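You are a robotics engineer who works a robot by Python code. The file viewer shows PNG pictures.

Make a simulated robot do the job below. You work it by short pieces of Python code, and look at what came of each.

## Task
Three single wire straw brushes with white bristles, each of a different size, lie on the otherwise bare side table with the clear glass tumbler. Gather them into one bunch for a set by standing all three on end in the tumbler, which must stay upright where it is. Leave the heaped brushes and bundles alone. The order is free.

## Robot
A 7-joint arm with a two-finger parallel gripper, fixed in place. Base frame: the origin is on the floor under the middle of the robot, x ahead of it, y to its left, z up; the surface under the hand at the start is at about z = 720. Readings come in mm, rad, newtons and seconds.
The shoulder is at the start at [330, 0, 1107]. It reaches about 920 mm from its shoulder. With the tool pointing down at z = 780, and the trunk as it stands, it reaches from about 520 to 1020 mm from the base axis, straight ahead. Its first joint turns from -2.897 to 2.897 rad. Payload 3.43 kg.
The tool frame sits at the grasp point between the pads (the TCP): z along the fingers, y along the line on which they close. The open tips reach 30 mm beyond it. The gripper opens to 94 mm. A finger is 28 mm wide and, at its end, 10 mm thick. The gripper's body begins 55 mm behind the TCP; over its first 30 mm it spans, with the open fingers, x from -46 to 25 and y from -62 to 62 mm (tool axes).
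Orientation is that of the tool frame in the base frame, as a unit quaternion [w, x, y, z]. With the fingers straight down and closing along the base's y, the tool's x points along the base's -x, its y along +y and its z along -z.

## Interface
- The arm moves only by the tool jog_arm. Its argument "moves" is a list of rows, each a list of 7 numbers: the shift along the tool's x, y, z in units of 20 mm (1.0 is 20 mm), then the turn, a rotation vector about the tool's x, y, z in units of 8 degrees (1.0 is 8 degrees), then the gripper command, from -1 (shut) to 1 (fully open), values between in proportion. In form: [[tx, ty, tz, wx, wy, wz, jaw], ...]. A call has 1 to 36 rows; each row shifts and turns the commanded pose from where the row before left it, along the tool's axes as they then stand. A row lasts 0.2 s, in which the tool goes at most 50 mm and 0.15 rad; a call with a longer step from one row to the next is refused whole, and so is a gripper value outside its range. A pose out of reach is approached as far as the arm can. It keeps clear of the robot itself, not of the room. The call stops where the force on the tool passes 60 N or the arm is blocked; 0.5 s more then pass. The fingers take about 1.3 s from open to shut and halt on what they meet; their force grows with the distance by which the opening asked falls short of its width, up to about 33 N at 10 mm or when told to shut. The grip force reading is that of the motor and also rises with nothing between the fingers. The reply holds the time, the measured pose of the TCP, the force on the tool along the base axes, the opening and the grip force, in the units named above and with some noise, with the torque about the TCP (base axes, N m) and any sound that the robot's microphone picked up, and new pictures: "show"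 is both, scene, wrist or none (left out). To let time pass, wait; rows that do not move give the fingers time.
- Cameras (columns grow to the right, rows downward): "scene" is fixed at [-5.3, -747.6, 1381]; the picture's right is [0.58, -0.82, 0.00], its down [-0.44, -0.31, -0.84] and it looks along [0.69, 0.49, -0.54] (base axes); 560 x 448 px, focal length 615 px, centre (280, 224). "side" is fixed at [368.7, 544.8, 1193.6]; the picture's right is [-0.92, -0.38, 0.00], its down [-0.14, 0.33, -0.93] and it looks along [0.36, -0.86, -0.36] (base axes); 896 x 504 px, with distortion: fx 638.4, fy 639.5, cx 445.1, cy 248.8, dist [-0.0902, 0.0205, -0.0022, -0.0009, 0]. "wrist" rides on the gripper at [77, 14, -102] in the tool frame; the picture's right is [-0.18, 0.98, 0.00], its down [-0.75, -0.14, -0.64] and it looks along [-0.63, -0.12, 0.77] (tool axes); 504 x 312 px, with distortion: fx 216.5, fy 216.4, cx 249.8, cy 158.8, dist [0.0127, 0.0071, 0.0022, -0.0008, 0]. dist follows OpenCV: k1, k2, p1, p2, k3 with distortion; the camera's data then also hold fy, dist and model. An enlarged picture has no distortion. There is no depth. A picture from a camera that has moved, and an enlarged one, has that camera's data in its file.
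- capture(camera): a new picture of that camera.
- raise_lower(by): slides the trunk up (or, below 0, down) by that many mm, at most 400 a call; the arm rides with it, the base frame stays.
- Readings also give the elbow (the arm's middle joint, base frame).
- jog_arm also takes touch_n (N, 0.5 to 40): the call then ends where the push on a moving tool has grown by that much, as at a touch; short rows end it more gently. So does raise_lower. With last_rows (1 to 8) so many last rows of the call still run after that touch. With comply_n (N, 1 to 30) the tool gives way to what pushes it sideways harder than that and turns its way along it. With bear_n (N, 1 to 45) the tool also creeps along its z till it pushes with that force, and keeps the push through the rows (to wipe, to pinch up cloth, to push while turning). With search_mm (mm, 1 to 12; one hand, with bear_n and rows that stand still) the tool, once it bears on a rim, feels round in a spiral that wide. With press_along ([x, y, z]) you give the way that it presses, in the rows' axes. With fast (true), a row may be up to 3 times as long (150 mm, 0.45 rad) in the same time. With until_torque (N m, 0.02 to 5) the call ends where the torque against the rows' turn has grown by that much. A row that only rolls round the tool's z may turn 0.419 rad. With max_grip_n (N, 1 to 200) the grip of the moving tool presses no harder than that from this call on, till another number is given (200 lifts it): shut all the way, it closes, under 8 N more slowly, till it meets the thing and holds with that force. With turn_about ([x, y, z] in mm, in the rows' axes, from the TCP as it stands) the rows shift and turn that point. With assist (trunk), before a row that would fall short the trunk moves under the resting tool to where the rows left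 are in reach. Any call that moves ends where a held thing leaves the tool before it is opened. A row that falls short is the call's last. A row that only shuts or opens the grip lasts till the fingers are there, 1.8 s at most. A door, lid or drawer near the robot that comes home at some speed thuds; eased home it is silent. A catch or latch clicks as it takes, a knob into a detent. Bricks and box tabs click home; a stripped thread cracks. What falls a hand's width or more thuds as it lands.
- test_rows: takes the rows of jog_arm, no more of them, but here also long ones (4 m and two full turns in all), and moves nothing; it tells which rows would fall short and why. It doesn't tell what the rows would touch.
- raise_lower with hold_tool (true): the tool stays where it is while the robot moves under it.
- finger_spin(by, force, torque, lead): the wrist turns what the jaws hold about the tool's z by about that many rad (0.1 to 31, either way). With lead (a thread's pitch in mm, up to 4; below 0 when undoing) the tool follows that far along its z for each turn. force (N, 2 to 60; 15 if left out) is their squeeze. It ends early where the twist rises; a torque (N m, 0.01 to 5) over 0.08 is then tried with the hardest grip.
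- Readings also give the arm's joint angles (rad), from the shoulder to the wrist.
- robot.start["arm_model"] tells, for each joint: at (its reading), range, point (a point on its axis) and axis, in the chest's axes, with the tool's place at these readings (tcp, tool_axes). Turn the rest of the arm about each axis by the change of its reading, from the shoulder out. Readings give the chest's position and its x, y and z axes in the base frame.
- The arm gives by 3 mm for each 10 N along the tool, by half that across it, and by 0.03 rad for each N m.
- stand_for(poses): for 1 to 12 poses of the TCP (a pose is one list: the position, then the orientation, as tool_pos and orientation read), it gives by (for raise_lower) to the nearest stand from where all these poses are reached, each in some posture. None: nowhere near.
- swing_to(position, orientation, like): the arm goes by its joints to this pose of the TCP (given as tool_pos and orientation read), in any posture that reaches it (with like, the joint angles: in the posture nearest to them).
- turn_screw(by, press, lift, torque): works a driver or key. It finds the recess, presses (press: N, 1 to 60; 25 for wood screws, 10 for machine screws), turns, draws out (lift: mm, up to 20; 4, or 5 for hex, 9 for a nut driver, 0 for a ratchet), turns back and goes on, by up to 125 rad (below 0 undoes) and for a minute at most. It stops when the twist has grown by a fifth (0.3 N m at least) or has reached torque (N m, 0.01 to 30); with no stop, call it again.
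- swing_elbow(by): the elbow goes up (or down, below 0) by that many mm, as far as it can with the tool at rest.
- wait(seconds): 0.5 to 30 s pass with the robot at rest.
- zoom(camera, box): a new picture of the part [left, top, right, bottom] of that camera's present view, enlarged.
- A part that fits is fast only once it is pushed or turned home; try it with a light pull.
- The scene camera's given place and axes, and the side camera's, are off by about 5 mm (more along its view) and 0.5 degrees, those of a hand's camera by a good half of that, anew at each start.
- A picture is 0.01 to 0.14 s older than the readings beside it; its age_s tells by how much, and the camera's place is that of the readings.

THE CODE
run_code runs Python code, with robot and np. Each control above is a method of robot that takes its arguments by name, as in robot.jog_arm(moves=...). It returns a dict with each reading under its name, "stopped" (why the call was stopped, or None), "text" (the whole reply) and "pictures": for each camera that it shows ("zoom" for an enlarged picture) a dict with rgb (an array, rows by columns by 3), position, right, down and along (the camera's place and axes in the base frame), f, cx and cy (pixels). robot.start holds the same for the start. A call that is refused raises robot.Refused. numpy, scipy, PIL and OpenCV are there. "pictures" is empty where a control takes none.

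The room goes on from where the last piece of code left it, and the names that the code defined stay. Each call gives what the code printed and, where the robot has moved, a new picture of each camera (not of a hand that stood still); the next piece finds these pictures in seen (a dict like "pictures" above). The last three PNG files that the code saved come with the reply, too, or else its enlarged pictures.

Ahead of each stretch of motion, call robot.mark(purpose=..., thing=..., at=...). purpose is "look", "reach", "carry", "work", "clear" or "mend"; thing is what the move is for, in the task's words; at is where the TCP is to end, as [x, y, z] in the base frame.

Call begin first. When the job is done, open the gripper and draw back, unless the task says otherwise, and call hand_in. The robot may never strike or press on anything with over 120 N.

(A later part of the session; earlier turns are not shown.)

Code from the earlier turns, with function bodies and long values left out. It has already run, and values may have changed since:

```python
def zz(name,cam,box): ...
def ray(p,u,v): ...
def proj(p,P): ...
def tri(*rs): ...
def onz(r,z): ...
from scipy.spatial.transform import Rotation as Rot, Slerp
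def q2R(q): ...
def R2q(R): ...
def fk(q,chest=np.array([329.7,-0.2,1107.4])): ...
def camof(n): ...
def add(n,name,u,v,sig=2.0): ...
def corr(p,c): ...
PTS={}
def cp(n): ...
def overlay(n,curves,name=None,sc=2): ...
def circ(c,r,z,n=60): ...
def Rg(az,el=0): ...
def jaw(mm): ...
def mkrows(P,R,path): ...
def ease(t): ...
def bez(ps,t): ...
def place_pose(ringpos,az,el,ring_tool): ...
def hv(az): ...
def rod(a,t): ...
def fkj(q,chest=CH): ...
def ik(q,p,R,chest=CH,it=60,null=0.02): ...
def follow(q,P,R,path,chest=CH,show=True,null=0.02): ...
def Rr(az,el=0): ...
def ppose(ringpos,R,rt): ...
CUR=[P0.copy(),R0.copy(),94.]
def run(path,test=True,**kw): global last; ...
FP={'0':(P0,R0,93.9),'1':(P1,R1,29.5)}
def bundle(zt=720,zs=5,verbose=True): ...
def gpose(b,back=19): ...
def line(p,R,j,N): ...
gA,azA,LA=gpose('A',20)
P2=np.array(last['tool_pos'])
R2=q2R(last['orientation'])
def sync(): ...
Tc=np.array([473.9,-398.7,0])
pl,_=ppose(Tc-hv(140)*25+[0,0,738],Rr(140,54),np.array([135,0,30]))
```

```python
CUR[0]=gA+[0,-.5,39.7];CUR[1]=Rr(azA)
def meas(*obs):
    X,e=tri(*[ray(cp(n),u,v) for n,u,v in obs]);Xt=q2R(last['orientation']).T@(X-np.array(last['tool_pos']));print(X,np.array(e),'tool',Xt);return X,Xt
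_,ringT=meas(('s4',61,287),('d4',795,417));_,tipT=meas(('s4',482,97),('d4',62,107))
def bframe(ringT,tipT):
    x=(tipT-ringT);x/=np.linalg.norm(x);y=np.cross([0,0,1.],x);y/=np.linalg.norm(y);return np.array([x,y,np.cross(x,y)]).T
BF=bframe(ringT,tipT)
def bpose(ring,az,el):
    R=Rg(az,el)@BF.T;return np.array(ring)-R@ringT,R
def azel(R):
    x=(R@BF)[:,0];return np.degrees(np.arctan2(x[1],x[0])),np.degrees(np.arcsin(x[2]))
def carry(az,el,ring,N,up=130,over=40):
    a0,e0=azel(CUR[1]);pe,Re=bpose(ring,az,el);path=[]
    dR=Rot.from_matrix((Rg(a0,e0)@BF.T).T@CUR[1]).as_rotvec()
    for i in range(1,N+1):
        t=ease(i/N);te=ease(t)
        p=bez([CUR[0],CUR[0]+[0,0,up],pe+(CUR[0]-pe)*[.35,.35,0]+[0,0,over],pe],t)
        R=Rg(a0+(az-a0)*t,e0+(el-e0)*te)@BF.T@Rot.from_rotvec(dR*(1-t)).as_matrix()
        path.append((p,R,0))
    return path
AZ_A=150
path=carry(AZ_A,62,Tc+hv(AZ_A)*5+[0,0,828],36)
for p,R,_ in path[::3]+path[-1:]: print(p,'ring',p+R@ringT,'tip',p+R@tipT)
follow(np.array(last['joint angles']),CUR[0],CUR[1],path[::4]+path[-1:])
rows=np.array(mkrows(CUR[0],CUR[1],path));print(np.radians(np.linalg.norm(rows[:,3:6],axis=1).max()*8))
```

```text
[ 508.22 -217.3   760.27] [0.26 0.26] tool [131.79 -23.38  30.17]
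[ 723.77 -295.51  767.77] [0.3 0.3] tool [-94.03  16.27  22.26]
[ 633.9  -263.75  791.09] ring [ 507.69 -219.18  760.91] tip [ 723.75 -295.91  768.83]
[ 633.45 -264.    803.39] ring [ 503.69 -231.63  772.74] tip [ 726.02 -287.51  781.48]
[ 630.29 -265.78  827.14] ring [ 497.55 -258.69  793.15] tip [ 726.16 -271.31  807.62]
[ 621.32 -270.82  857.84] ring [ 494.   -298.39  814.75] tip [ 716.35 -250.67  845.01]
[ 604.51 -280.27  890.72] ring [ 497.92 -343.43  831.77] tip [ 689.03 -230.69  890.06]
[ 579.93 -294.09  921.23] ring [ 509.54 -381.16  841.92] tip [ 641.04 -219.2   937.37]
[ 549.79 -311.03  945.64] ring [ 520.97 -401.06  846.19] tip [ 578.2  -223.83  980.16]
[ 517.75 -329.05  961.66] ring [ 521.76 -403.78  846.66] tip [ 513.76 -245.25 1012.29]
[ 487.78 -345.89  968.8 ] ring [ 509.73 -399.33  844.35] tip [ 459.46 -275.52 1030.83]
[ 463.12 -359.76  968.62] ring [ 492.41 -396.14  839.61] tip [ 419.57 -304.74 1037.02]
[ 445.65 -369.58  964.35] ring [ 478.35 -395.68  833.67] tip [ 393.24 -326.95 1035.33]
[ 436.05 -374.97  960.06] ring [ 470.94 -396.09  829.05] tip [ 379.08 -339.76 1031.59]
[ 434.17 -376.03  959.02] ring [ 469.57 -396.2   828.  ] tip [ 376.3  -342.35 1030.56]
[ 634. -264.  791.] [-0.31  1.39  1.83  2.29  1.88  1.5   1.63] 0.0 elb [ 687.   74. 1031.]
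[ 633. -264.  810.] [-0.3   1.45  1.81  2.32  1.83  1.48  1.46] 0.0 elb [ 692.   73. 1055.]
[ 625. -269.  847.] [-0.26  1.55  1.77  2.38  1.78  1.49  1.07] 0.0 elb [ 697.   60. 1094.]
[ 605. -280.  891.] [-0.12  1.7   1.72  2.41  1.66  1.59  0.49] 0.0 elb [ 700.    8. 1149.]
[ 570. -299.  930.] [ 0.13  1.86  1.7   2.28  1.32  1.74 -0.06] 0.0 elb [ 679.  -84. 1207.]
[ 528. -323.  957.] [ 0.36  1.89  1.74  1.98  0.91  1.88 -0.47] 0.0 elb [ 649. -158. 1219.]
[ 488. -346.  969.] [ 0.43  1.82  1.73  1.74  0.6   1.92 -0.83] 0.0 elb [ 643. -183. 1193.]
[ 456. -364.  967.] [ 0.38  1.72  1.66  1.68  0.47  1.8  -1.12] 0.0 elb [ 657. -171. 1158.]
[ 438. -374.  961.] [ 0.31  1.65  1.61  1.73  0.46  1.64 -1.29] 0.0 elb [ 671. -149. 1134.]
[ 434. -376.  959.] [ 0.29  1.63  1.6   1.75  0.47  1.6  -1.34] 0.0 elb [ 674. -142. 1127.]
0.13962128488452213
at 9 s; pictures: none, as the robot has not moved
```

```python
path=carry(AZ_A,62,Tc+hv(AZ_A)*5+[0,0,830],36,up=150)
run(path)
zz('s5','scene',[170,190,350,430])
zz('d5','side',[540,110,720,340])
zz('w5','wrist',[100,0,400,200])
```

```text
rows 36 max step 14.0 0.14
time_s: 16.3
tool_pos: [435.0, -375.7, 960.9]
orientation: [-0.089, 0.813, -0.296, -0.493]
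force: [0.1, 0.0, -1.2]
moment: [-0.04, -0.03, 0.0]
opening: 0.0
grasp_force: 25.6
joint angles: [0.356, 1.84, 1.812, 1.717, 0.286, 1.513, -1.121]
elbow: [656.8, -159.7, 1196.7]
joints allow a turn about the tool's z of: [4.712, -1.396]
trunk travel left (down, up): [-302.0, 308.0]
chest position: [329.2, 1.2, 1106.3]
chest axes: [[1.0, 0.0, -0.0002], [0.0, 1.0, 0.0001], [0.0002, -0.0001, 1.0]]
err [ 0.83  0.33 -0.12] [ 0.2   0.02 -0.15]
s5 (448, 560, 3) {'position': array([  -5.3, -747.6, 1381. ]), 'right': array([ 0.58, -0.82,  0.  ]), 'down': array([-0.44, -0.31, -0.84]), 'along': array([ 0.69,  0.49, -0.54]), 'f': 1148.8, 'cx': 317.3, 'cy': 63.5, 'age_s': 0.037}
d5 (506, 896, 3) {'position': array([ 368.7,  544.8, 1193.6]), 'right': array([-0.92, -0.38,  0.  ]), 'down': array([-0.14,  0.33, -0.93]), 'along': array([ 0.36, -0.86, -0.36]), 'f': 1377.8, 'cx': 42.3, 'cy': 304.4, 'age_s': 0.026}
w5 (313, 504, 3) {'position': array([ 529.2, -461.9,  946.8]), 'right': array([-0.62, -0.72,  0.3 ]), 'down': array([0.31, 0.13, 0.94]), 'along': array([-0.72,  0.68,  0.14]), 'f': 339.7, 'cx': 251.2, 'cy': 248.0, 'age_s': 0.03}
at 16 s; pictures: scene, wrist, side, s5.png, d5.png, w5.png
```

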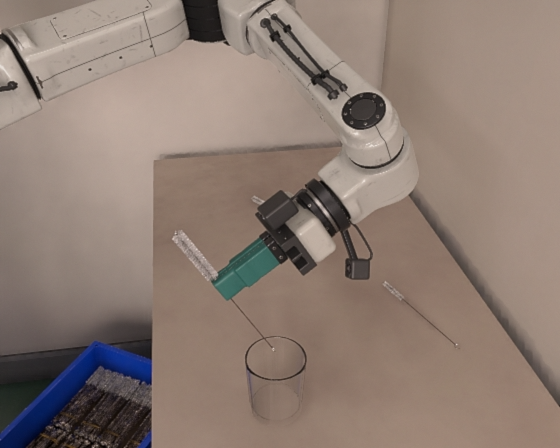

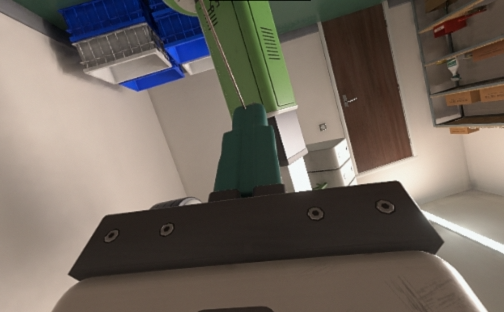

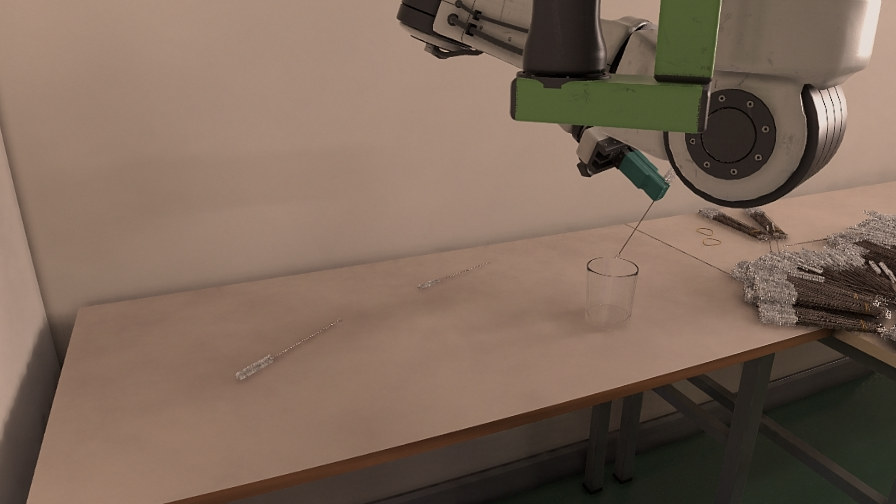

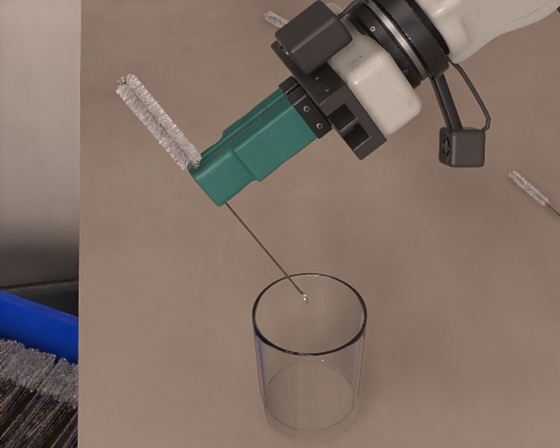

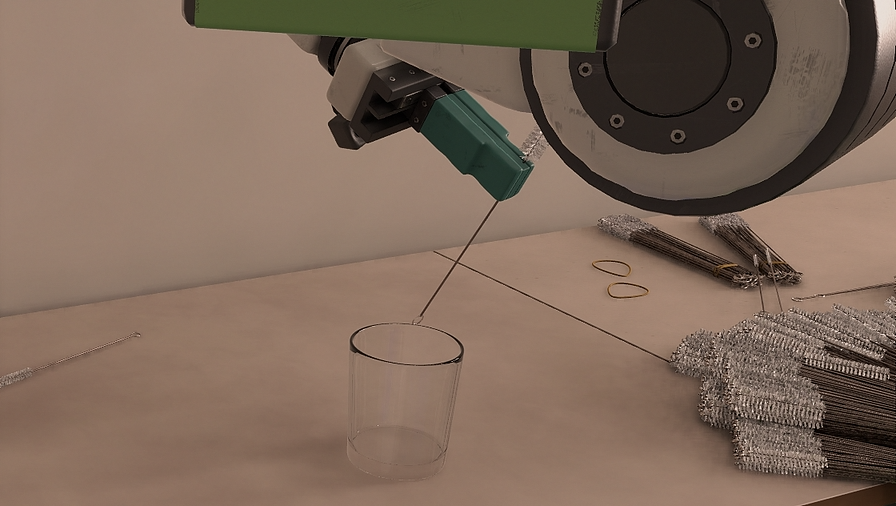

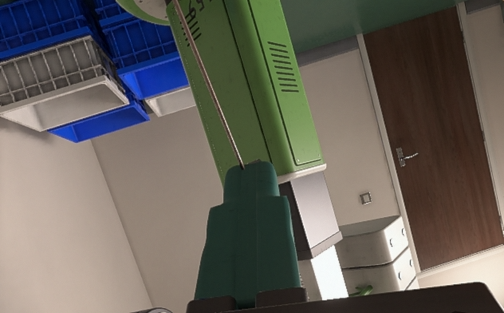

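```python
X,Xt=meas(('s5',304.5,298),('d5',417.5,321))
def insert(az,el,ring,N):
    a0,e0=azel(CUR[1]);r0=CUR[0]+CUR[1]@ringT;path=[]
    for i in range(1,N+1):
        t=ease(i/N)
        path.append((*bpose(r0+(np.array(ring)-r0)*t,a0+(az-a0)*t,e0+(el-e0)*t*t),0))
    return path
if np.linalg.norm(Xt-ringT)<3:
    run(insert(AZ_A,52.5,Tc-hv(AZ_A)*26+[0,0,737.5],13))
    zz('s6','scene',[170,270,350,430])
    zz('d6','side',[540,205,720,340])
```

```text
[ 468.29 -398.26  829.98] [0.16 0.16] tool [132.04 -19.98  30.38]
at 16 s; pictures: none, as the robot has not moved
```

```python
ringT=Xt.copy();tipT=np.array([-94.3,14.0,22.2]);BF=bframe(ringT,tipT)
def insert(az,el,ring,N):
    a0,e0=azel(CUR[1]);r0=CUR[0]+CUR[1]@ringT;path=[]
    dR=Rot.from_matrix((Rg(a0,e0)@BF.T).T@CUR[1]).as_rotvec()
    for i in range(1,N+1):
        t=ease(i/N)
        R=Rg(a0+(az-a0)*t,e0+(el-e0)*t*t)@BF.T@Rot.from_rotvec(dR*(1-t)).as_matrix()
        path.append((r0+(np.array(ring)-r0)*t-R@ringT,R,CUR[2]))
    return path
run(insert(AZ_A,52.5,Tc-hv(AZ_A)*26+[0,0,737.5],13))
zz('s6','scene',[170,270,350,430])
zz('d6','side',[540,205,720,340])
```

```text
rows 13 max step 11.6 0.025
time_s: 19.3
tool_pos: [444.7, -381.2, 858.4]
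orientation: [-0.082, 0.854, -0.299, -0.418]
force: [0.2, -0.2, 1.1]
moment: [0.01, -0.01, 0.0]
opening: 0.0
grasp_force: 25.6
joint angles: [0.407, 1.766, 1.967, 1.745, 0.513, 1.318, -1.089]
elbow: [655.8, -179.1, 1164.7]
joints allow a turn about the tool's z of: [4.538, -2.443]
trunk travel left (down, up): [-302.0, 308.0]
chest position: [330.7, 0.5, 1106.4]
chest axes: [[1.0, 0.0, -0.0002], [0.0, 1.0, 0.0001], [0.0002, -0.0001, 1.0]]
err [ 1.71 -0.17 -1.42] [ 0.21 -0.16 -0.18]
s6 (448, 560, 3) {'position': array([  -5.3, -747.6, 1381. ]), 'right': array([ 0.58, -0.82,  0.  ]), 'down': array([-0.44, -0.31, -0.84]), 'along': array([ 0.69,  0.49, -0.54]), 'f': 1723.2, 'cx': 336.0, 'cy': -128.8, 'age_s': 0.043}
d6 (506, 896, 3) {'position': array([ 368.7,  544.8, 1193.6]), 'right': array([-0.92, -0.38,  0.  ]), 'down': array([-0.14,  0.33, -0.93]), 'along': array([ 0.36, -0.86, -0.36]), 'f': 2348.5, 'cx': -243.3, 'cy': 162.7, 'age_s': 0.032}
at 19 s; pictures: scene, wrist, side, s6.png, d6.png
```

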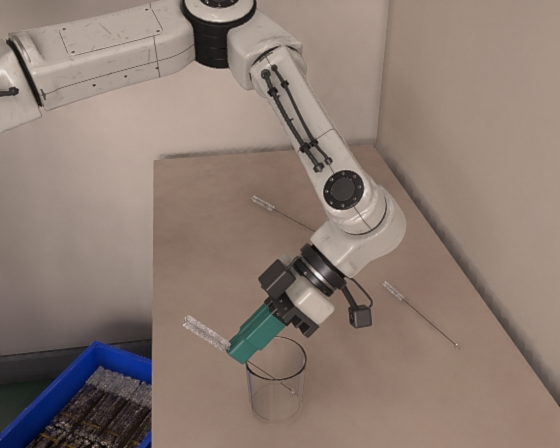

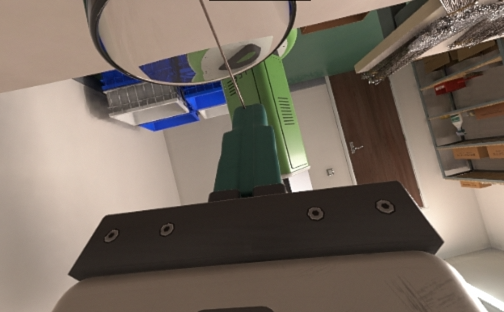

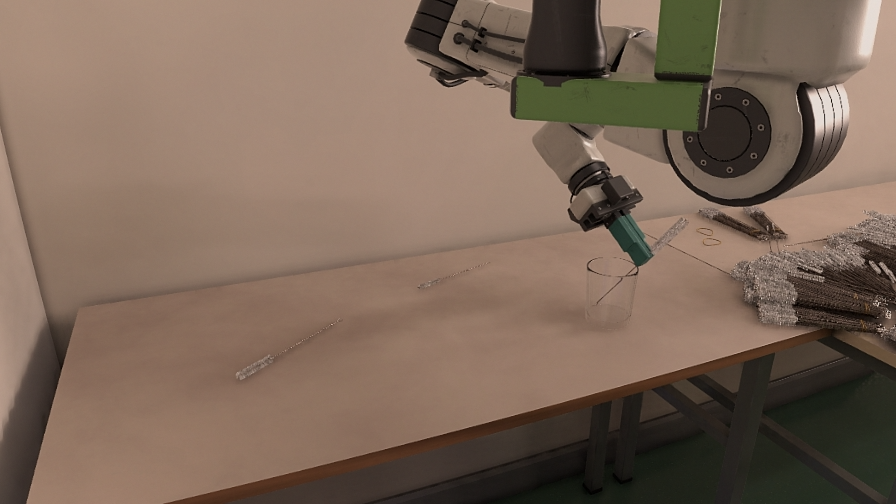

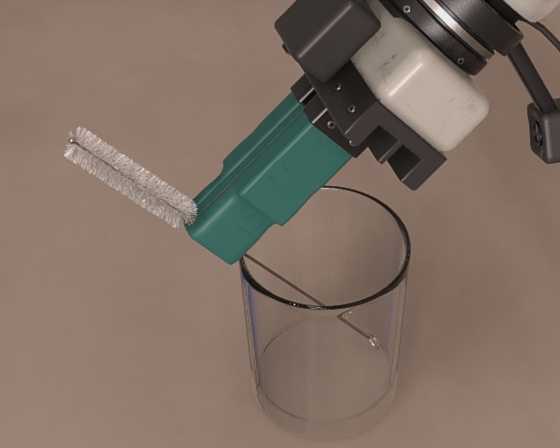

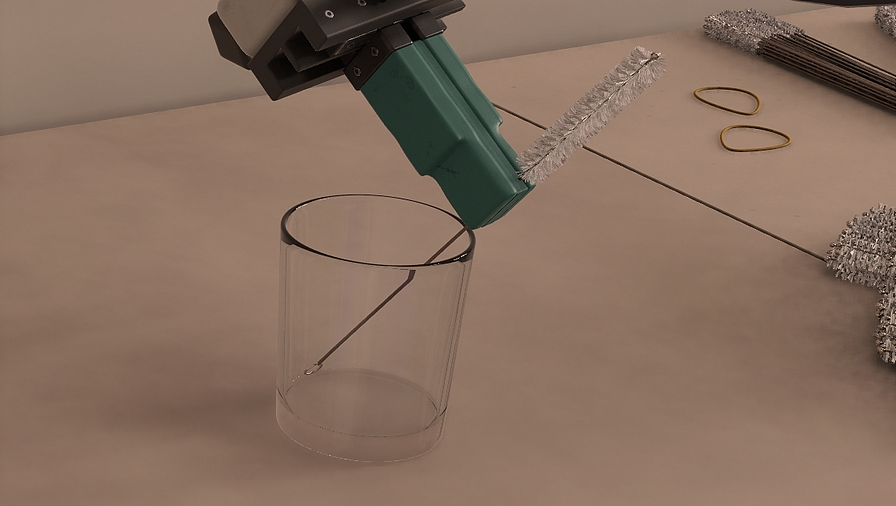

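```python
X,_=meas(('s6',375,342),('d6',312,369));Y,_=meas(('s6',72,140),('d6',655,55));print(X-Tc,np.degrees(np.arcsin((Y-X)[2]/np.linalg.norm(Y-X))))
robot.mark(purpose='clear',thing='large straw brush',at=[float(v) for v in CUR[0]-CUR[1][:,2]*40+[0,0,25]])
run([(CUR[0],CUR[1],24)],test=False)
zz('s7','scene',[170,270,350,430])
zz('d7','side',[540,205,720,340])
```

```text
[ 497.83 -411.56  735.94] [0.14 0.14] tool [131.91 -19.7   30.86]
[ 374.79 -344.21  917.82] [0.22 0.22] tool [-94.67  17.14  23.03]
[ 23.93 -12.86 735.94] 52.360893479307215
rows 1 max step 0.0 0.0
time_s: 20.3
tool_pos: [444.1, -380.9, 858.6]
orientation: [-0.082, 0.854, -0.299, -0.418]
force: [-0.5, 0.2, -0.3]
mean force: [-0.03, -0.02, 0.15]
moment: [-0.01, 0.0, 0.04]
opening: 23.9
grasp_force: 0.1
joint angles: [0.407, 1.766, 1.965, 1.745, 0.511, 1.319, -1.089]
elbow: [651.7, -175.9, 1165.5]
joints allow a turn about the tool's z of: [4.538, -2.443]
trunk travel left (down, up): [-302.0, 308.0]
chest position: [330.7, 0.5, 1106.4]
chest axes: [[1.0, 0.0, -0.0002], [0.0, 1.0, 0.0001], [0.0002, -0.0001, 1.0]]
err [ 1.11  0.13 -1.22] [ 0.21 -0.16 -0.18]
s7 (448, 560, 3) {'position': array([  -5.3, -747.6, 1381. ]), 'right': array([ 0.58, -0.82,  0.  ]), 'down': array([-0.44, -0.31, -0.84]), 'along': array([ 0.69,  0.49, -0.54]), 'f': 1723.2, 'cx': 336.0, 'cy': -128.8, 'age_s': 0.045}
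d7 (506, 896, 3) {'position': array([ 368.7,  544.8, 1193.6]), 'right': array([-0.92, -0.38,  0.  ]), 'down': array([-0.14,  0.33, -0.93]), 'along': array([ 0.36, -0.86, -0.36]), 'f': 2348.5, 'cx': -243.3, 'cy': 162.7, 'age_s': 0.034}
at 20 s; pictures: scene, wrist, side, s7.png, d7.png
```

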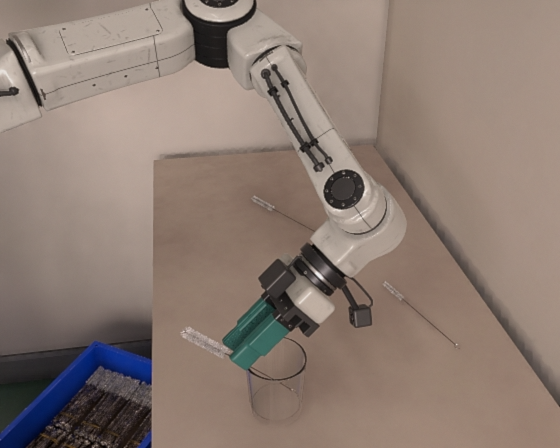

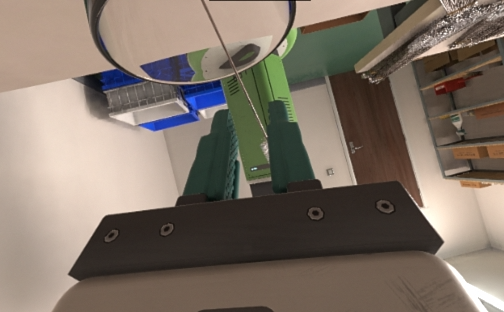

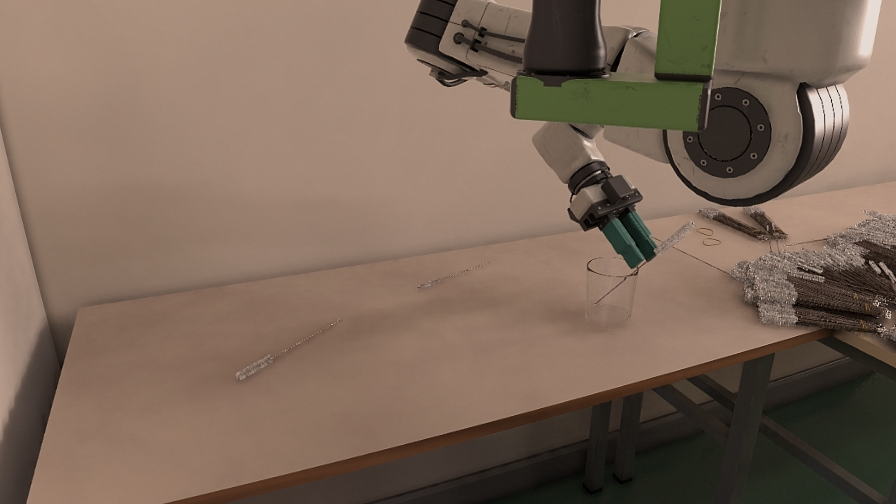

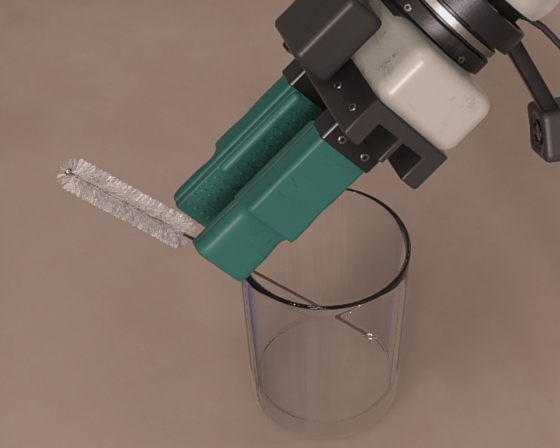

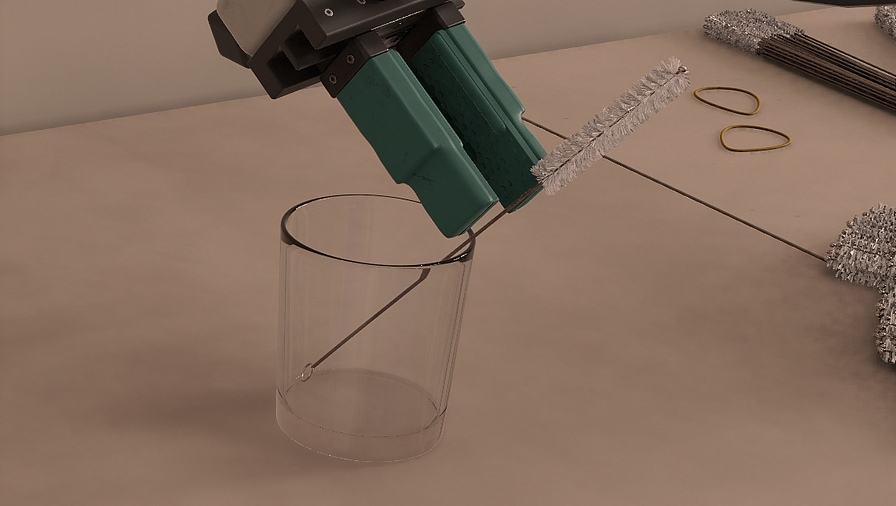

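```python
X,_=meas(('s7',371,336),('d7',306,373));Y,_=meas(('s7',68,172),('d7',681,69));print(X-Tc,np.degrees(np.arcsin((Y-X)[2]/np.linalg.norm(Y-X))),np.degrees(np.arctan2((Y-X)[1],(Y-X)[0])))
run(line(CUR[0]-CUR[1][:,2]*40+[0,0,25],CUR[1],30,4))
def reach(b,N,c1):
    g,az,L=gpose(b,20);pre=g+[0,0,30];rv=Rot.from_matrix(CUR[1].T@Rr(az)).as_rotvec();path=[]
    for i in range(1,N+1):
        t=ease(i/N)
        path.append((bez([CUR[0],CUR[0]+c1,pre+[0,0,170],pre],t),CUR[1]@Rot.from_rotvec(rv*ease(min(1,i/N*1.15))).as_matrix(),30))
    return g,path
g,path=reach('C',22,np.array([90,-10,50]))
robot.mark(purpose='reach',thing='medium straw brush',at=[float(v) for v in g])
run(path)
zz('w8','wrist',[150,0,350,200])
zz('s8','scene',[235,175,345,255])
zz('d8','side',[215,305,365,390])
```

```text
[ 499.91 -407.6   735.57] [0.09 0.09] tool [131.99 -24.27  30.87]
[ 364.99 -350.63  911.4 ] [0.02 0.02] tool [-90.99  27.17  30.76]
[ 26.01  -8.9  735.57] 50.206205565089284 157.10554222716073
rows 4 max step 20.3 0.0
time_s: 21.7
tool_pos: [471.1, -397.0, 909.2]
orientation: [-0.08, 0.855, -0.298, -0.417]
force: [0.9, -0.4, 0.2]
moment: [-0.03, 0.04, 0.0]
opening: 30.9
grasp_force: 0.1
joint angles: [0.393, 1.822, 1.899, 1.658, 0.457, 1.45, -1.084]
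elbow: [647.0, -171.6, 1188.8]
joints allow a turn about the tool's z of: [4.538, -1.92]
trunk travel left (down, up): [-302.0, 308.0]
chest position: [330.7, 0.5, 1106.4]
chest axes: [[1.0, 0.0, -0.0002], [0.0, 1.0, 0.0001], [0.0002, -0.0001, 1.0]]
err [ 1.4  -0.54 -1.09] [ 0.02 -0.25  0.04]
rows 22 max step 49.3 0.105
time_s: 26.5
tool_pos: [893.1, -107.4, 780.2]
orientation: [0.0, -0.653, 0.758, 0.0]
force: [-0.2, 0.1, 0.6]
moment: [0.01, 0.02, 0.0]
opening: 30.9
grasp_force: 0.0
joint angles: [-0.463, 1.599, 1.941, 1.634, 1.566, 1.199, 0.555]
elbow: [677.5, 133.2, 1105.0]
joints allow a turn about the tool's z of: [2.443, -3.665]
trunk travel left (down, up): [-302.0, 308.0]
chest position: [330.7, 0.6, 1106.8]
chest axes: [[1.0, 0.0, -0.0002], [0.0, 1.0, 0.0], [0.0002, 0.0, 1.0]]
err [ 0.3  0.5 -0.3] [-0.    0.    0.19]
w8 (313, 504, 3) {'position': array([ 868. , -181.3,  882.7]), 'right': array([-0.95,  0.33,  0.  ]), 'down': array([0.25, 0.72, 0.64]), 'along': array([ 0.21,  0.61, -0.77]), 'f': 339.7, 'cx': 251.4, 'cy': 248.0, 'age_s': 0.017}
s8 (448, 560, 3) {'position': array([  -5.3, -747.6, 1381. ]), 'right': array([ 0.58, -0.82,  0.  ]), 'down': array([-0.44, -0.31, -0.84]), 'along': array([ 0.69,  0.49, -0.54]), 'f': 3133.1, 'cx': 229.1, 'cy': 269.8, 'age_s': 0.024}
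d8 (506, 896, 3) {'position': array([ 368.7,  544.8, 1193.6]), 'right': array([-0.92, -0.38,  0.  ]), 'down': array([-0.14,  0.33, -0.93]), 'along': array([ 0.36, -0.86, -0.36]), 'f': 3694.2, 'cx': 1356.7, 'cy': -325.5, 'age_s': 0.046}
at 27 s; pictures: scene, wrist, side, w8.png, s8.png, d8.png
```

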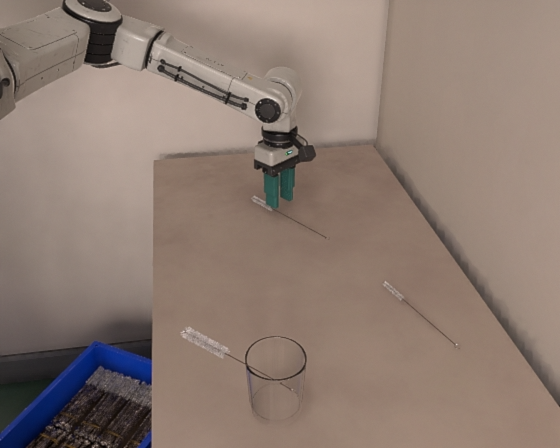

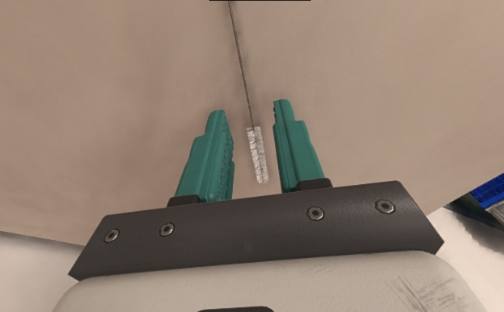

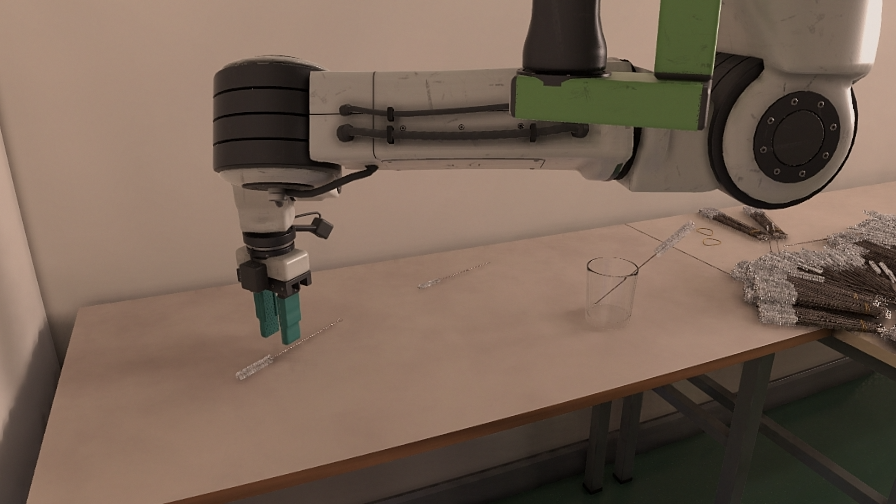

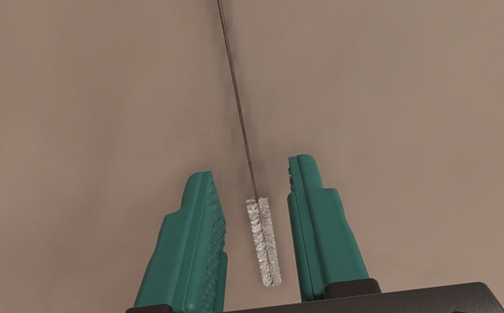

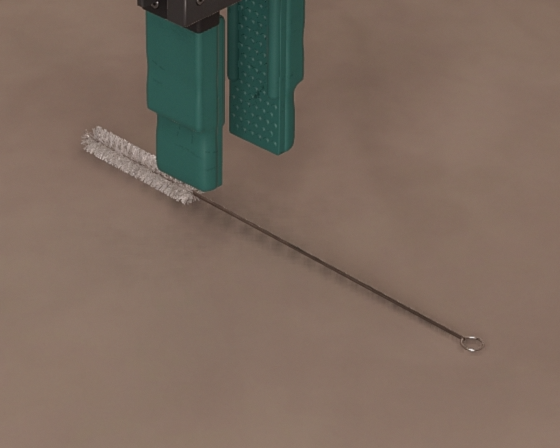

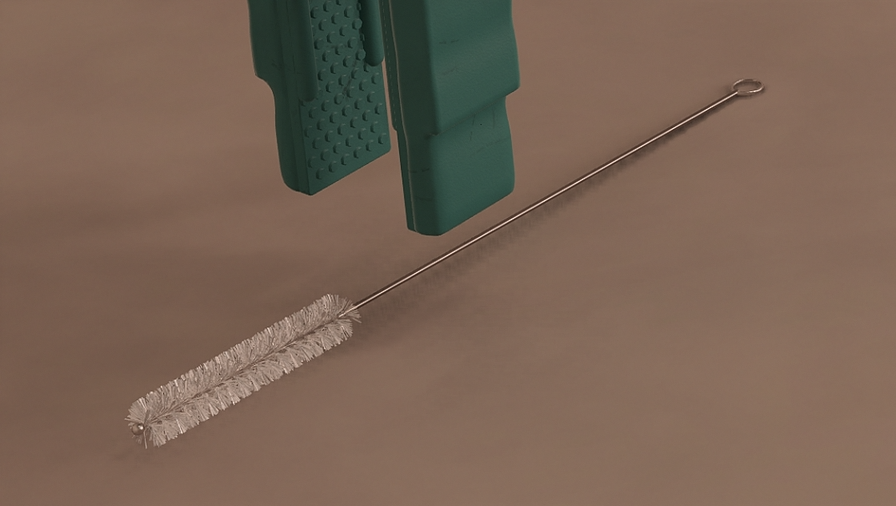

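```python
FP['8']=(np.array(last['tool_pos']),q2R(last['orientation']),30.9)
for n,k,u,v in [('d8','F--8',310,195),('d8','F+-8',390,150),('d8','F-+8',408,228),('s8','F+-8',279,154),('s8','F--8',230,132),('s8','F++8',222,184)]: add(n,k,u,v,2.5)
add('w8','C_neck',257,201,2)
bundle()
for k in ['C_ring','C_neck','C_tip']: print(k,FP['8'][1].T@(PTS[k]-FP['8'][0]))
print(gpose('C',20))
```

```text
scene [-2.96 -2.77  9.51] [0.69 0.01 0.05]
side [-0.81  1.32 -2.17] [-0.08  0.14  0.29]
wrist [-1.63 -1.16  1.25] [-0.26 -0.18 -0.04]
padoff,table [  1.1  719.32] [0.21 0.53] cost 14.938578157738274
A_neck [ 651.44 -273.45  724.9 ] [0.58 0.56 0.76]
A_ring [ 517.57 -196.63  720.22] [0.48 0.76 0.5 ]
A_tip [ 717.08 -310.83  727.27] [1.16 0.88 1.14]
B_neck [ 783.88 -439.15  722.97] [1.18 1.24 1.06]
B_ring [ 730.5  -556.34  720.02] [1.08 1.1  0.65]
B_tip [ 806.05 -391.43  723.7 ] [1.13 1.21 1.03]
C_neck [897.47 -89.21 725.64] [0.73 0.73 0.79]
C_ring [ 873.69 -236.1   720.1 ] [0.62 0.63 0.5 ]
C_tip [908.63 -24.38 726.71] [1.1  1.02 1.  ]
T_floor [ 473.97 -399.13  730.16] [1.29 1.63 1.48]
T_rim [ 473.69 -398.44  810.72] [0.65 0.78 0.69]
C_ring [130.15   0.15  60.1 ]
C_neck [-18.63  -1.63  54.56]
C_tip [-84.41  -3.07  53.49]
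(array([ 894.27, -108.94,  750.5 ]), np.float64(80.80594524335986), np.float64(128.8993772162122))
at 27 s; pictures: none, as the robot has not moved
```

```python
g,az,L=gpose('C',20)
run(line(g+[0,0,-0.2],Rr(az),18,4),touch_n=3)
if not last['stopped'] and last['tool_pos'][2]<751.5:
    run([(CUR[0],CUR[1],0)],test=False,max_grip_n=6)
zz('w9','wrist',[195,85,305,160])
zz('s9','scene',[235,175,345,255])
zz('d9','side',[215,305,365,390])
```

```text
rows 4 max step 10.4 0.003
time_s: 28.1
tool_pos: [895.7, -108.8, 749.5]
orientation: [0.0, -0.649, 0.76, 0.001]
force: [-0.2, 0.0, -0.6]
moment: [0.0, -0.03, 0.02]
opening: 17.7
grasp_force: 0.1
joint angles: [-0.44, 1.55, 1.974, 1.583, 1.597, 1.169, 0.574]
elbow: [676.1, 127.0, 1083.3]
joints allow a turn about the tool's z of: [2.269, -3.665]
trunk travel left (down, up): [-302.0, 308.0]
chest position: [330.8, 0.6, 1106.7]
chest axes: [[1.0, 0.0, -0.0003], [0.0, 1.0, 0.0], [0.0003, 0.0, 1.0]]
err [ 1.43  0.14 -0.8 ] [0.09 0.07 0.19]
rows 1 max step 0.0 0.0
time_s: 29.4
tool_pos: [895.6, -109.1, 750.6]
orientation: [-0.001, -0.649, 0.76, 0.001]
force: [0.4, 0.0, 0.5]
mean force: [-0.16, 0.18, 0.03]
moment: [0.02, 0.0, -0.01]
opening: 0.0
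grasp_force: 26.2
joint angles: [-0.438, 1.55, 1.972, 1.58, 1.595, 1.171, 0.578]
elbow: [681.3, 127.3, 1086.7]
joints allow a turn about the tool's z of: [2.269, -3.665]
trunk travel left (down, up): [-302.0, 308.0]
chest position: [330.8, 0.6, 1106.7]
chest axes: [[1.0, 0.0, -0.0002], [0.0, 1.0, 0.0], [0.0002, 0.0, 1.0]]
err [ 1.33 -0.16  0.3 ] [0.01 0.16 0.19]
w9 (313, 504, 3) {'position': array([ 871. , -183. ,  853.4]), 'right': array([-0.94,  0.33,  0.  ]), 'down': array([0.26, 0.72, 0.64]), 'along': array([ 0.21,  0.61, -0.77]), 'f': 901.3, 'cx': 251.0, 'cy': 307.5, 'age_s': 0.03}
s9 (448, 560, 3) {'position': array([  -5.3, -747.6, 1381. ]), 'right': array([ 0.58, -0.82,  0.  ]), 'down': array([-0.44, -0.31, -0.84]), 'along': array([ 0.69,  0.49, -0.54]), 'f': 3133.1, 'cx': 229.1, 'cy': 269.8, 'age_s': 0.037}
d9 (506, 896, 3) {'position': array([ 368.7,  544.8, 1193.6]), 'right': array([-0.92, -0.38,  0.  ]), 'down': array([-0.14,  0.33, -0.93]), 'along': array([ 0.36, -0.86, -0.36]), 'f': 3694.2, 'cx': 1356.7, 'cy': -325.5, 'age_s': 0.026}
at 30 s; pictures: scene, wrist, side, w9.png, s9.png, d9.png
```

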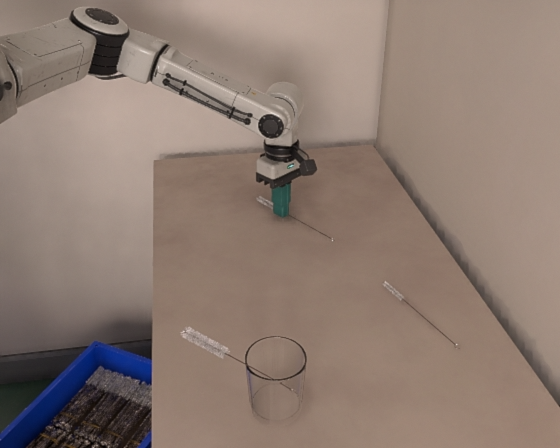

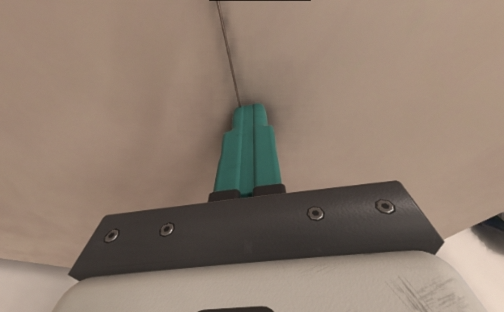

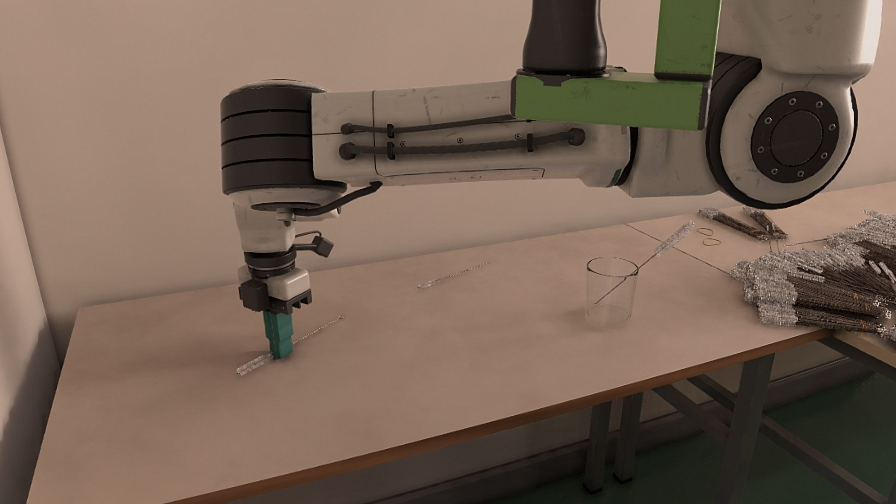

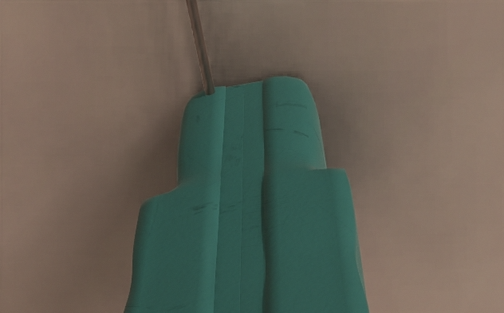

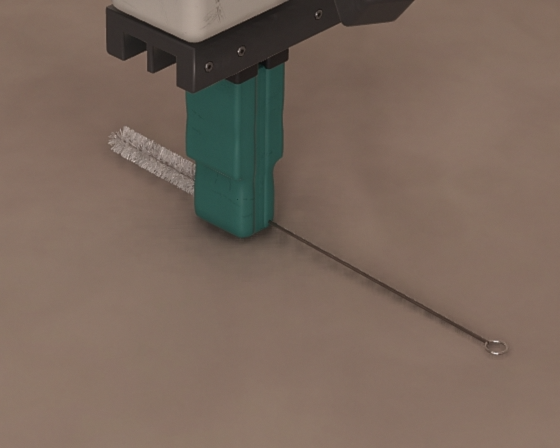

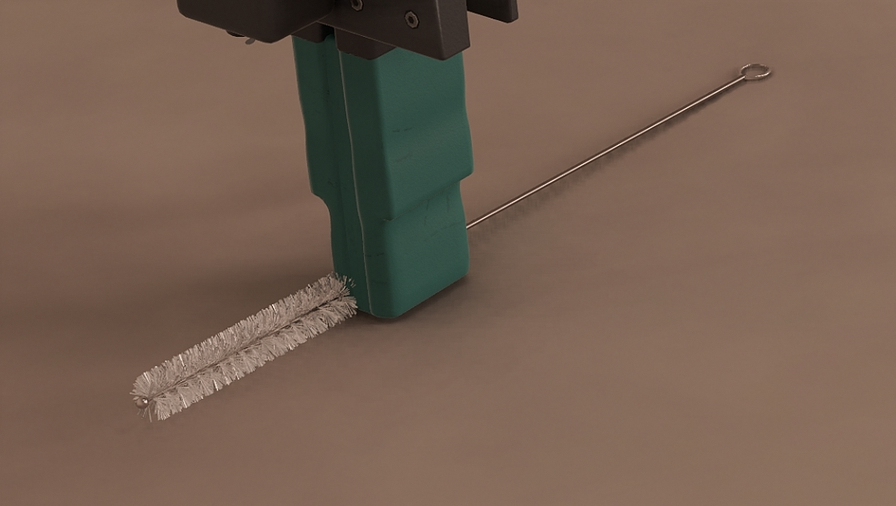

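```python
meas(('s9',497,347),('d9',756,72));meas(('s9',115,136),('d9',142,402))
AZ_C=138
pl,_=ppose(Tc-hv(AZ_C)*25+[0,0,738],Rr(AZ_C,54),np.array([138,0,30]))
robot.mark(purpose='carry',thing='medium straw brush',at=[float(v) for v in pl])
run(line(CUR[0]+[0,0,30],CUR[1],0,5))
zz('w10','wrist',[195,85,305,160])
zz('s10','scene',[235,165,345,245])
zz('d10','side',[215,290,365,375])
```

```text
[ 876.84 -245.23  720.05] [0.25 0.25] tool [137.38  -2.88  30.57]
[915.03 -34.02 726.63] [0.15 0.15] tool [-77.2   -7.5   23.93]
rows 5 max step 8.9 0.0
time_s: 30.1
tool_pos: [895.3, -108.8, 755.7]
orientation: [-0.001, -0.649, 0.76, 0.001]
force: [0.4, -0.3, -0.1]
moment: [0.01, 0.02, 0.0]
opening: 0.0
grasp_force: 25.8
joint angles: [-0.443, 1.557, 1.969, 1.592, 1.592, 1.175, 0.574]
elbow: [679.9, 129.5, 1088.7]
joints allow a turn about the tool's z of: [2.269, -3.665]
trunk travel left (down, up): [-303.0, 307.0]
chest position: [330.7, 0.7, 1106.8]
chest axes: [[1.0, 0.0, -0.0002], [0.0, 1.0, -0.0001], [0.0002, 0.0001, 1.0]]
stopped in row 2: the held thing left the tool; the commanded pose is now the measured one
err [  1.03   0.14 -24.6 ] [0.01 0.16 0.19]
w10 (313, 504, 3) {'position': array([ 870.2, -182.5,  857.3]), 'right': array([-0.94,  0.34,  0.  ]), 'down': array([0.26, 0.72, 0.64]), 'along': array([ 0.21,  0.61, -0.77]), 'f': 901.3, 'cx': 251.0, 'cy': 307.5, 'age_s': 0.049}
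s10 (448, 560, 3) {'position': array([  -5.3, -747.6, 1381. ]), 'right': array([ 0.58, -0.82,  0.  ]), 'down': array([-0.44, -0.31, -0.84]), 'along': array([ 0.69,  0.49, -0.54]), 'f': 3133.1, 'cx': 229.1, 'cy': 320.7, 'age_s': 0.022}
d10 (506, 896, 3) {'position': array([ 368.7,  544.8, 1193.6]), 'right': array([-0.92, -0.38,  0.  ]), 'down': array([-0.14,  0.33, -0.93]), 'along': array([ 0.36, -0.86, -0.36]), 'f': 3712.6, 'cx': 1360.5, 'cy': -239.8, 'age_s': 0.045}
at 31 s; pictures: scene, wrist, side, w10.png, s10.png, d10.png
```

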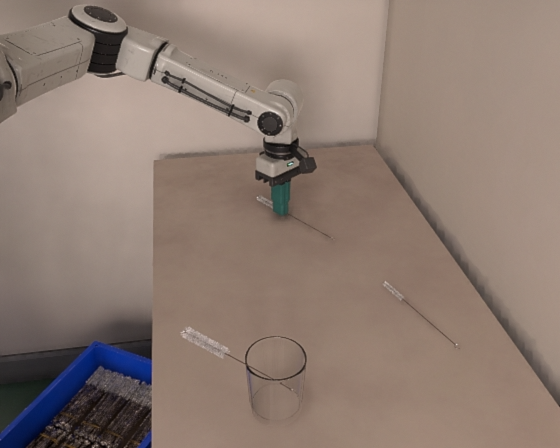

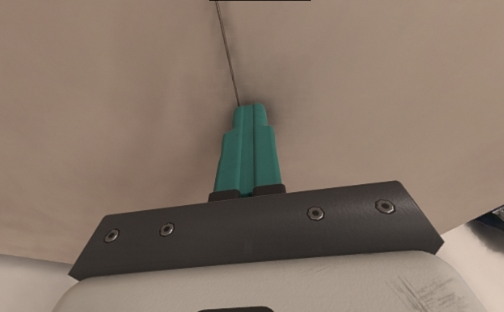

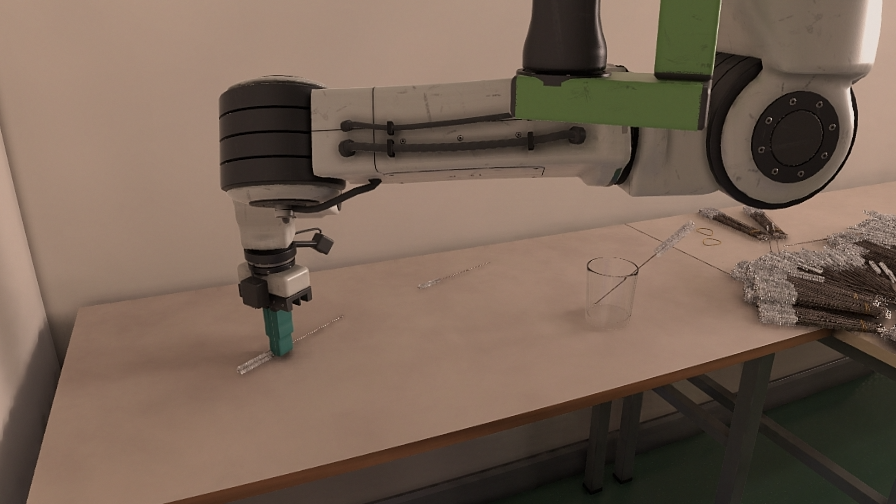

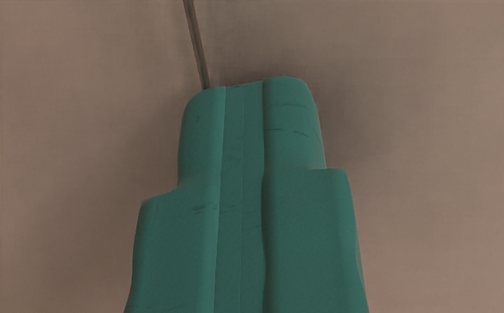

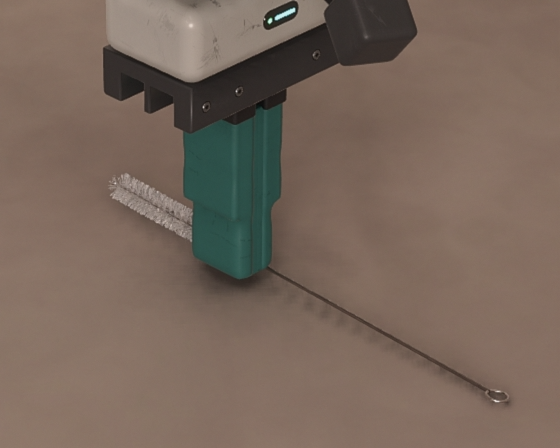

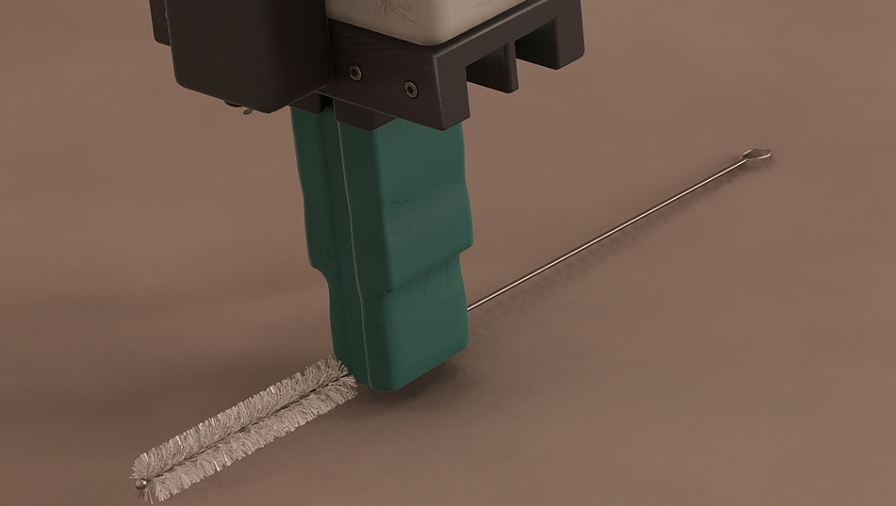

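```python
Xr,_=meas(('s10',497,396),('d10',757,155));Xp,_=meas(('s10',114,184),('d10',141,485))
h=(Xp-Xr)/np.linalg.norm(Xp-Xr);PTS['C_ring']=Xr;PTS['C_tip']=Xp;PTS['C_neck']=Xr+h*148.9
g,az,L=gpose('C',21);print(g,az)
robot.mark(purpose='mend',thing='medium straw brush',at=[float(v) for v in g])
p0=CUR[0].copy()
run([(p0+[0,0,7],CUR[1],0),((p0+g)/2+[0,0,12],Rr(az),18),(g+[0,0,14],Rr(az),18)],max_grip_n=200)
zz('w11','wrist',[150,0,350,200])
zz('s11','scene',[235,175,345,255])
zz('d11','side',[215,305,365,390])
```

```text
[ 876.65 -245.37  721.29] [0.05 0.05] tool [137.8   -3.07  34.43]
[914.39 -34.05 728.4 ] [0.22 0.22] tool [-76.82  -7.22  27.26]
[ 899.12 -119.53  750.5 ] 79.87535669049255
rows 3 max step 7.0 0.02
time_s: 31.8
tool_pos: [899.0, -119.2, 763.7]
orientation: [-0.001, -0.643, 0.766, 0.001]
force: [-0.1, 0.3, 0.1]
moment: [0.03, -0.02, -0.01]
opening: 17.9
grasp_force: 0.1
joint angles: [-0.421, 1.567, 1.953, 1.576, 1.574, 1.189, 0.588]
elbow: [684.2, 120.1, 1092.6]
joints allow a turn about the tool's z of: [2.269, -3.491]
trunk travel left (down, up): [-303.0, 307.0]
chest position: [330.8, 0.6, 1106.7]
chest axes: [[1.0, 0.0, -0.0002], [0.0, 1.0, 0.0], [0.0002, 0.0, 1.0]]
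err [-0.12  0.33 -0.8 ] [0.01 0.16 0.15]
w11 (313, 504, 3) {'position': array([ 872.7, -192.2,  866.7]), 'right': array([-0.94,  0.35,  0.  ]), 'down': array([0.27, 0.72, 0.64]), 'along': array([ 0.22,  0.6 , -0.77]), 'f': 339.7, 'cx': 251.4, 'cy': 248.0, 'age_s': 0.028}
s11 (448, 560, 3) {'position': array([  -5.3, -747.6, 1381. ]), 'right': array([ 0.58, -0.82,  0.  ]), 'down': array([-0.44, -0.31, -0.84]), 'along': array([ 0.69,  0.49, -0.54]), 'f': 3133.1, 'cx': 229.1, 'cy': 269.8, 'age_s': 0.034}
d11 (506, 896, 3) {'position': array([ 368.7,  544.8, 1193.6]), 'right': array([-0.92, -0.38,  0.  ]), 'down': array([-0.14,  0.33, -0.93]), 'along': array([ 0.36, -0.86, -0.36]), 'f': 3694.2, 'cx': 1356.7, 'cy': -325.5, 'age_s': 0.023}
at 32 s; pictures: scene, wrist, side, w11.png, s11.png, d11.png
```

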